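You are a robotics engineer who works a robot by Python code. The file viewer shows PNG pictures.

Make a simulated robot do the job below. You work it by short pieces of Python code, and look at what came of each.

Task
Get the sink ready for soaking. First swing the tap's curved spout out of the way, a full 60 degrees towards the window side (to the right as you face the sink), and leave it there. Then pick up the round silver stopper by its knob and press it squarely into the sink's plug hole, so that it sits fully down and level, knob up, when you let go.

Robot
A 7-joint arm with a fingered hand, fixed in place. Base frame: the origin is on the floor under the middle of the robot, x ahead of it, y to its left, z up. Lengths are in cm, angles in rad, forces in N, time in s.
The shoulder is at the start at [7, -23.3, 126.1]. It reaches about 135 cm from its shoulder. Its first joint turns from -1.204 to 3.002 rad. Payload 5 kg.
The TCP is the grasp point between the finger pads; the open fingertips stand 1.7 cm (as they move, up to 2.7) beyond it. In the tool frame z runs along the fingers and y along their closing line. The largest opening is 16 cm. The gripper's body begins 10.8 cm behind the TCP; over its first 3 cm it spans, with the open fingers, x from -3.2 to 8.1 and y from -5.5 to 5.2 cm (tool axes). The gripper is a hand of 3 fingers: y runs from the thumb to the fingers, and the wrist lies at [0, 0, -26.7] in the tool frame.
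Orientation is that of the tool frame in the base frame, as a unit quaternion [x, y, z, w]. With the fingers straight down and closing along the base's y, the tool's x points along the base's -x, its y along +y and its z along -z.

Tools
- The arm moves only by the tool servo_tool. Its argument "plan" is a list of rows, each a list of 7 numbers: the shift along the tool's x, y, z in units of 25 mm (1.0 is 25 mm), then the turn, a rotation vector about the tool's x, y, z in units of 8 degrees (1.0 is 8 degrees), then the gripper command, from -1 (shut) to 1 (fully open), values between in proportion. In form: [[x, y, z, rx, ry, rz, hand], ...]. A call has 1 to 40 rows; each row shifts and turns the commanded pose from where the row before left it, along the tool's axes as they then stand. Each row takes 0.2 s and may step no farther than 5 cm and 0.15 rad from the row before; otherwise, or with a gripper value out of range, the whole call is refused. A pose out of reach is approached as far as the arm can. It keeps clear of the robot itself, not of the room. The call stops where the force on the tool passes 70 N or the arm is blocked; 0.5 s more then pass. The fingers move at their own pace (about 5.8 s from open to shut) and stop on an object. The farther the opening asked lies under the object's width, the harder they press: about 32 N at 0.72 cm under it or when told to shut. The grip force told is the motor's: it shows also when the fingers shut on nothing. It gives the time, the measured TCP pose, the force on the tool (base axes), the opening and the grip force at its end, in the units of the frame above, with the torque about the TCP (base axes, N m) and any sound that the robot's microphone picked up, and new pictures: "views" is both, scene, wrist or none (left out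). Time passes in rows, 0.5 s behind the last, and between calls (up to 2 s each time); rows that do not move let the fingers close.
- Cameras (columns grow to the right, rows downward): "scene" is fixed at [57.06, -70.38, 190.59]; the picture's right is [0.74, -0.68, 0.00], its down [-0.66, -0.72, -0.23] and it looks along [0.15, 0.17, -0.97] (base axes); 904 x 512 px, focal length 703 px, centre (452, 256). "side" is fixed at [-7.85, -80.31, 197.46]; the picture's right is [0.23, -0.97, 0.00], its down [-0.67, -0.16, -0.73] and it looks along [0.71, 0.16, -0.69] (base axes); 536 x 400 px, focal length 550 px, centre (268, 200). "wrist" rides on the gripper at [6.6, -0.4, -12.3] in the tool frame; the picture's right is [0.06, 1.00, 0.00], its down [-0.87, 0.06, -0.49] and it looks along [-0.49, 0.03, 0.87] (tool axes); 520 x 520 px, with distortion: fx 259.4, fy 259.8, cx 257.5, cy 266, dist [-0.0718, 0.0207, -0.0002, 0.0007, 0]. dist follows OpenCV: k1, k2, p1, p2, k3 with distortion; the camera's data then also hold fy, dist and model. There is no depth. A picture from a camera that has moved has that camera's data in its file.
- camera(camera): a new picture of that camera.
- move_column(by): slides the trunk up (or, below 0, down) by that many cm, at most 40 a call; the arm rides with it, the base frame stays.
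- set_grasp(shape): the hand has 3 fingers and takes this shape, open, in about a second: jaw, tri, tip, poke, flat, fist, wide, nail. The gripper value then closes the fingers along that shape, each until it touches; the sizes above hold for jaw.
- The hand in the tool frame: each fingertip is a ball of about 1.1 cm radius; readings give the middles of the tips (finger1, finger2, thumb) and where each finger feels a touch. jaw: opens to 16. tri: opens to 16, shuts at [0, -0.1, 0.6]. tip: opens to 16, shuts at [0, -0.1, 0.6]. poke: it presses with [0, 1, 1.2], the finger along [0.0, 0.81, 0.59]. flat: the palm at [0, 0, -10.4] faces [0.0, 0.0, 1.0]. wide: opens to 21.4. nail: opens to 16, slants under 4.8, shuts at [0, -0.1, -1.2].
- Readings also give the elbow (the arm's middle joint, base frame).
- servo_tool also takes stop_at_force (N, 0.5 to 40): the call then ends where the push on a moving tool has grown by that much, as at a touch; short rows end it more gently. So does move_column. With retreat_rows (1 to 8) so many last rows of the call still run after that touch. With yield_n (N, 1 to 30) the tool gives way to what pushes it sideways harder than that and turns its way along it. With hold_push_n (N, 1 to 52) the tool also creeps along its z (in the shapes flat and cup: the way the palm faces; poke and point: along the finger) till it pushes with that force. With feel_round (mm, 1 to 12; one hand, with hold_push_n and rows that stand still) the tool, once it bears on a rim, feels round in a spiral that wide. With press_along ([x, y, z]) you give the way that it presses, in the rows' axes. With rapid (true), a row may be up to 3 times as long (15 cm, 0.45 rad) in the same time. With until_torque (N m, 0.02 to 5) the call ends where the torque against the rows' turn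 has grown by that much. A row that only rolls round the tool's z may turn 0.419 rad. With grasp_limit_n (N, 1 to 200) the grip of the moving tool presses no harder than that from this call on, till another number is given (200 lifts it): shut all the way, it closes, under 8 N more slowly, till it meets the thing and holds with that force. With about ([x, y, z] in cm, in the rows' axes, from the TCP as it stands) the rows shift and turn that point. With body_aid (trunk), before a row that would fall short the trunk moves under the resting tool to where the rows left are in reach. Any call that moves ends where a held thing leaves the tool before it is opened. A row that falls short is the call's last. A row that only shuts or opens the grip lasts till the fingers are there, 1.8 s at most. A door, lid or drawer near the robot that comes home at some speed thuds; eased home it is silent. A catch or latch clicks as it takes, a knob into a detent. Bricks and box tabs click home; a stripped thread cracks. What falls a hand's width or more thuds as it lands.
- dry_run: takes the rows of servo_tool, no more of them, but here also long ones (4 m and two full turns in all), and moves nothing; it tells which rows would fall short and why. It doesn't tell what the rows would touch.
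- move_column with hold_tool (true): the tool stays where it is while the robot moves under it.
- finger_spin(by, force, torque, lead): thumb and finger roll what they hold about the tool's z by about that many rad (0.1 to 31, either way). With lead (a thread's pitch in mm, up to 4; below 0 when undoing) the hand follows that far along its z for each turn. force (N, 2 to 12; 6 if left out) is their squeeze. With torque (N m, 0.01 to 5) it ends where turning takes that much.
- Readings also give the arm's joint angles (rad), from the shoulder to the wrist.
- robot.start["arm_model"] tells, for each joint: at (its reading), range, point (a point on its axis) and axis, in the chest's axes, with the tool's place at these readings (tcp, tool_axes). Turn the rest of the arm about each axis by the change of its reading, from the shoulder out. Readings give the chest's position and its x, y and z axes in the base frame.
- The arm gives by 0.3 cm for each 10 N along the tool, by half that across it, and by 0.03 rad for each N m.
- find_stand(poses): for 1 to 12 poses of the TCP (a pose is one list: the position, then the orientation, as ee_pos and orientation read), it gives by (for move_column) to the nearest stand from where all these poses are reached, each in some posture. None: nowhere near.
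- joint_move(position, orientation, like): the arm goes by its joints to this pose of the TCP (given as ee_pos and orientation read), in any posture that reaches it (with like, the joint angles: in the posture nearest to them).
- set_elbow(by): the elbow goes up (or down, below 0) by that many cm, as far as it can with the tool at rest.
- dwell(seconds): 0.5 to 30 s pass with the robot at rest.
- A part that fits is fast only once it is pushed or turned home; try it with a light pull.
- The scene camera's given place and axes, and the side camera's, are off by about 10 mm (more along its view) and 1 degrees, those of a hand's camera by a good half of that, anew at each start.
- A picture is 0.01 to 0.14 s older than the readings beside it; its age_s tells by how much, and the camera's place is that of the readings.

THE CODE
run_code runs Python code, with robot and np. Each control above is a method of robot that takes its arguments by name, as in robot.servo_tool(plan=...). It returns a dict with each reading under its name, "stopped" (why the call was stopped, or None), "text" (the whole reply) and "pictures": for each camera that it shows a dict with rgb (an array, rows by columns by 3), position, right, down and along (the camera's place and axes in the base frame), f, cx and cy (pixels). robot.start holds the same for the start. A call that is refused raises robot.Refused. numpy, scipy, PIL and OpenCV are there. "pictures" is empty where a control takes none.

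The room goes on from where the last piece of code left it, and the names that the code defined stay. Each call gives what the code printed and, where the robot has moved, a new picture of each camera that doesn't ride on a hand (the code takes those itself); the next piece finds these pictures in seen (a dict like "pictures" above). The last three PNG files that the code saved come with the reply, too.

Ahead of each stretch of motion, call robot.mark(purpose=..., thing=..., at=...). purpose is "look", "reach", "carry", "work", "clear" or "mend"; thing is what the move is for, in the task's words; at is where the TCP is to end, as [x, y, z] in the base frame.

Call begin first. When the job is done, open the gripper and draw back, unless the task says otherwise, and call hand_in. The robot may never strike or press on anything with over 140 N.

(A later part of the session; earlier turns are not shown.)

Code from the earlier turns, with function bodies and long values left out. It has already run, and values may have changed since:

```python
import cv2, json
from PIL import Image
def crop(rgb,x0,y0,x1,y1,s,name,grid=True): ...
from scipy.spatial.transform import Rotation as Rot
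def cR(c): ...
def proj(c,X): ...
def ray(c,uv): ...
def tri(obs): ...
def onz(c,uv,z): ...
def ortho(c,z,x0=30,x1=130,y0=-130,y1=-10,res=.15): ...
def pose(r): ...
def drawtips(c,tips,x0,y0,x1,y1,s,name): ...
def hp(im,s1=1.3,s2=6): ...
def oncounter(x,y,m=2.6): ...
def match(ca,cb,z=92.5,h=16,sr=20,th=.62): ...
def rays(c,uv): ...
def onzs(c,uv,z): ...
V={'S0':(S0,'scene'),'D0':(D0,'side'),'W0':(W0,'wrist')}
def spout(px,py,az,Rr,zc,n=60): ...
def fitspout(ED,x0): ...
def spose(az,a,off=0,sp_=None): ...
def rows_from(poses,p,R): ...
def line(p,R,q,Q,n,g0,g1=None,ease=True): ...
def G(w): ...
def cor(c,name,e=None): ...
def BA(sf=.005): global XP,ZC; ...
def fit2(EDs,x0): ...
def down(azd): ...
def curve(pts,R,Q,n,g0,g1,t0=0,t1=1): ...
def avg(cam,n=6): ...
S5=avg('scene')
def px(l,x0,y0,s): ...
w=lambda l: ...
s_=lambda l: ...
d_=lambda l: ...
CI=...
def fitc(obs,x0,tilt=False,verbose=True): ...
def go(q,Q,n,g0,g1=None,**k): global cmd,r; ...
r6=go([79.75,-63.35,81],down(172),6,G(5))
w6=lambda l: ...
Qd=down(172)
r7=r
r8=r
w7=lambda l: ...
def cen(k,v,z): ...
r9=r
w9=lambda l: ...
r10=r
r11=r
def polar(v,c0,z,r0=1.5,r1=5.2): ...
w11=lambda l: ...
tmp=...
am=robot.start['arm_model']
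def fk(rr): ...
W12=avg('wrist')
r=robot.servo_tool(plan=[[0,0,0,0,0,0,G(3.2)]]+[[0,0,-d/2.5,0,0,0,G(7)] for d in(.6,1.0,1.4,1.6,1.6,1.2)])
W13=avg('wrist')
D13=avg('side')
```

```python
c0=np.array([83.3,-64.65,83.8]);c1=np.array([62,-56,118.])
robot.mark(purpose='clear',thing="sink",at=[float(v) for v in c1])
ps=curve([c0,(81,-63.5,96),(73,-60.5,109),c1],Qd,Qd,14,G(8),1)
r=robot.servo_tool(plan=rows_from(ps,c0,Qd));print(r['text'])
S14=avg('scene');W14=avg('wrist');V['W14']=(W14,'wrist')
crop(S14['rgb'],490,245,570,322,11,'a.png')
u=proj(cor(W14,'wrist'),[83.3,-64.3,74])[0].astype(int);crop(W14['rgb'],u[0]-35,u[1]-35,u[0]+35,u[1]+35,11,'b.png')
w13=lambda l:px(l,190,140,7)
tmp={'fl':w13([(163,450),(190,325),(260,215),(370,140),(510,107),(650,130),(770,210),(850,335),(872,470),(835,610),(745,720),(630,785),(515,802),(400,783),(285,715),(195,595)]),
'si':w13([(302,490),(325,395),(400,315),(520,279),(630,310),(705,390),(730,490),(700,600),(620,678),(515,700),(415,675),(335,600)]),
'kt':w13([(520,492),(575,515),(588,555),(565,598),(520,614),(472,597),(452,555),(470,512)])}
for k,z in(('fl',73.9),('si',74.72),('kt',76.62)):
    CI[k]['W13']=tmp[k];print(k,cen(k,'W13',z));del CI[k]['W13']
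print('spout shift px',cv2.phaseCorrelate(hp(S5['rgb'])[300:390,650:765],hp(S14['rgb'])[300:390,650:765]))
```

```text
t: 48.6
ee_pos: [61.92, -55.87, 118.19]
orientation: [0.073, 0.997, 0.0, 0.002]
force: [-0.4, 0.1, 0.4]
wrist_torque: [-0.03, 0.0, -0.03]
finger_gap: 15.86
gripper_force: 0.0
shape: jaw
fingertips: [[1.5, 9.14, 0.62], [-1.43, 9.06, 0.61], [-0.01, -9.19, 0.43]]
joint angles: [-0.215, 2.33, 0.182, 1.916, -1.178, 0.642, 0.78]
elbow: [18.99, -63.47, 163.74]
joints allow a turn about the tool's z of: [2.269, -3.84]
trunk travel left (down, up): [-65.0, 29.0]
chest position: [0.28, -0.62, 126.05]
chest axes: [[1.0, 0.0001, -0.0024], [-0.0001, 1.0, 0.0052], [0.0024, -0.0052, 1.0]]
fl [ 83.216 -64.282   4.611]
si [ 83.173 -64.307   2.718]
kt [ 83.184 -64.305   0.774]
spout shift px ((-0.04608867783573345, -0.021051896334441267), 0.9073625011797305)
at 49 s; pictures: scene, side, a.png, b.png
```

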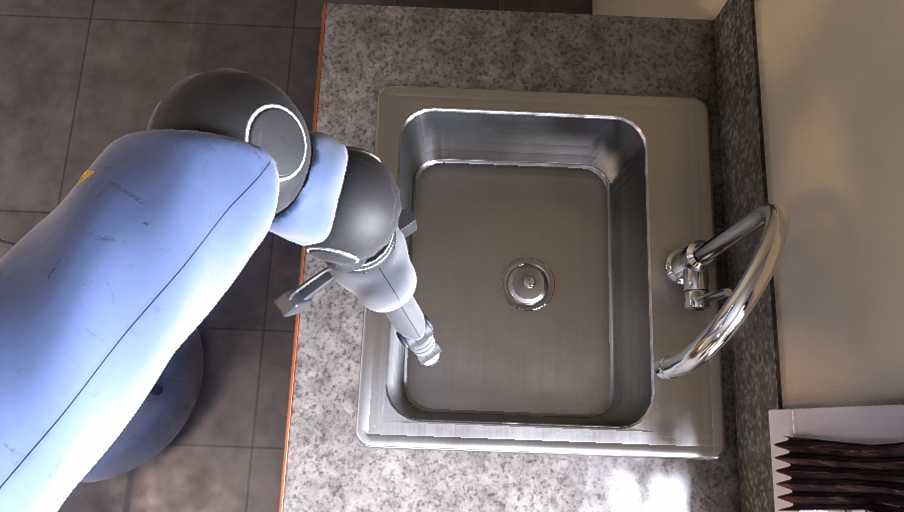

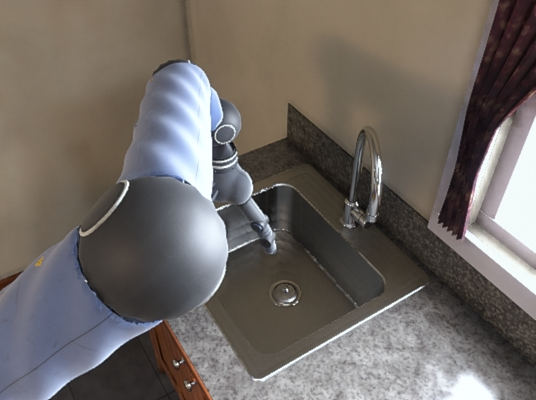

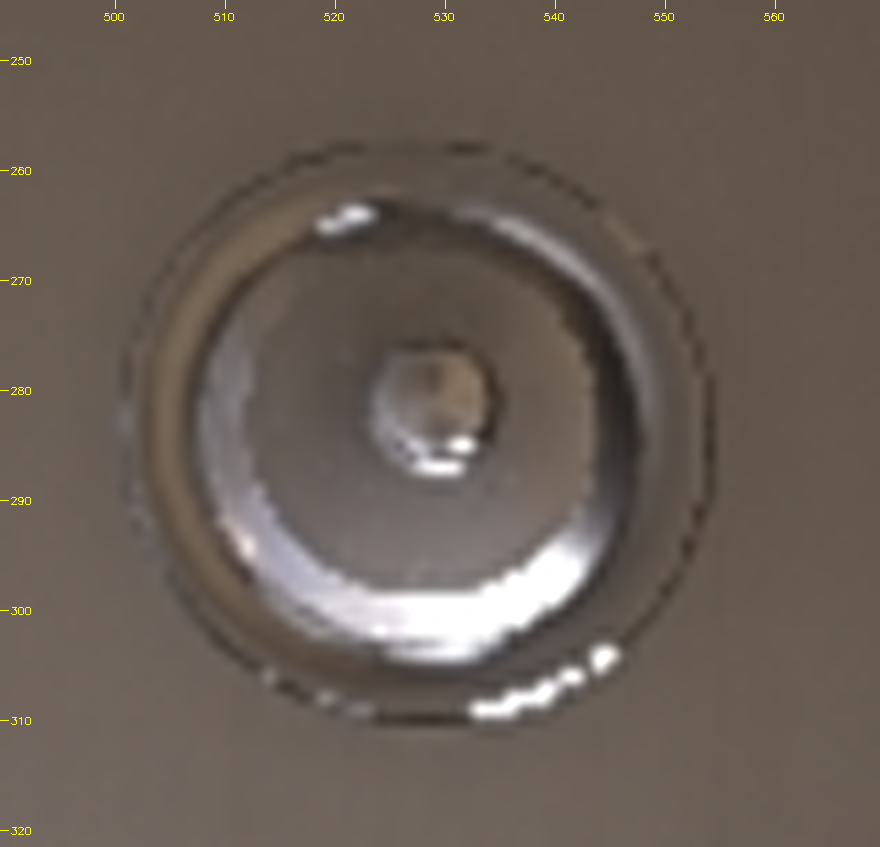

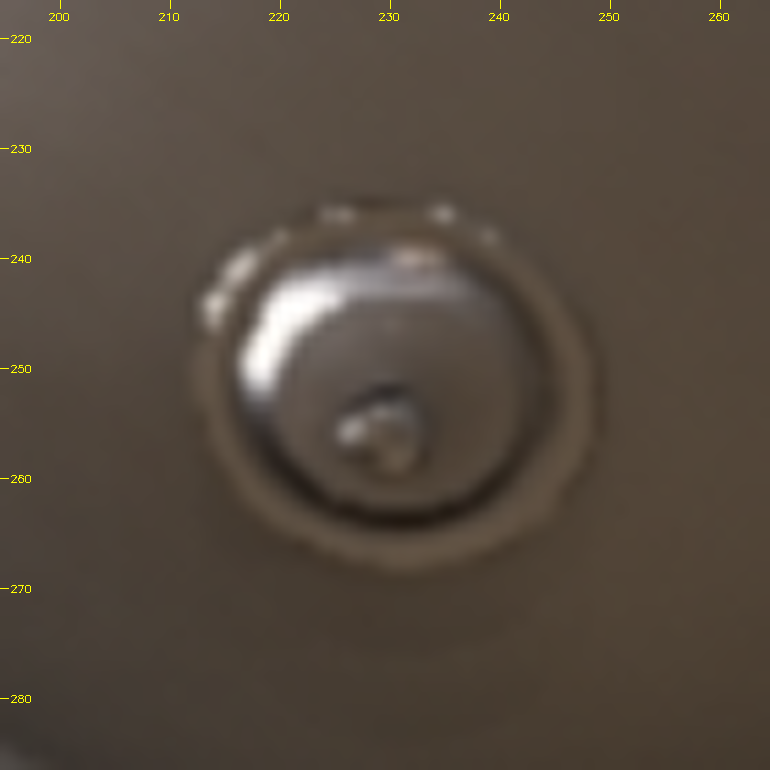

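Request:
hand_in()

```text
Handed in.
```

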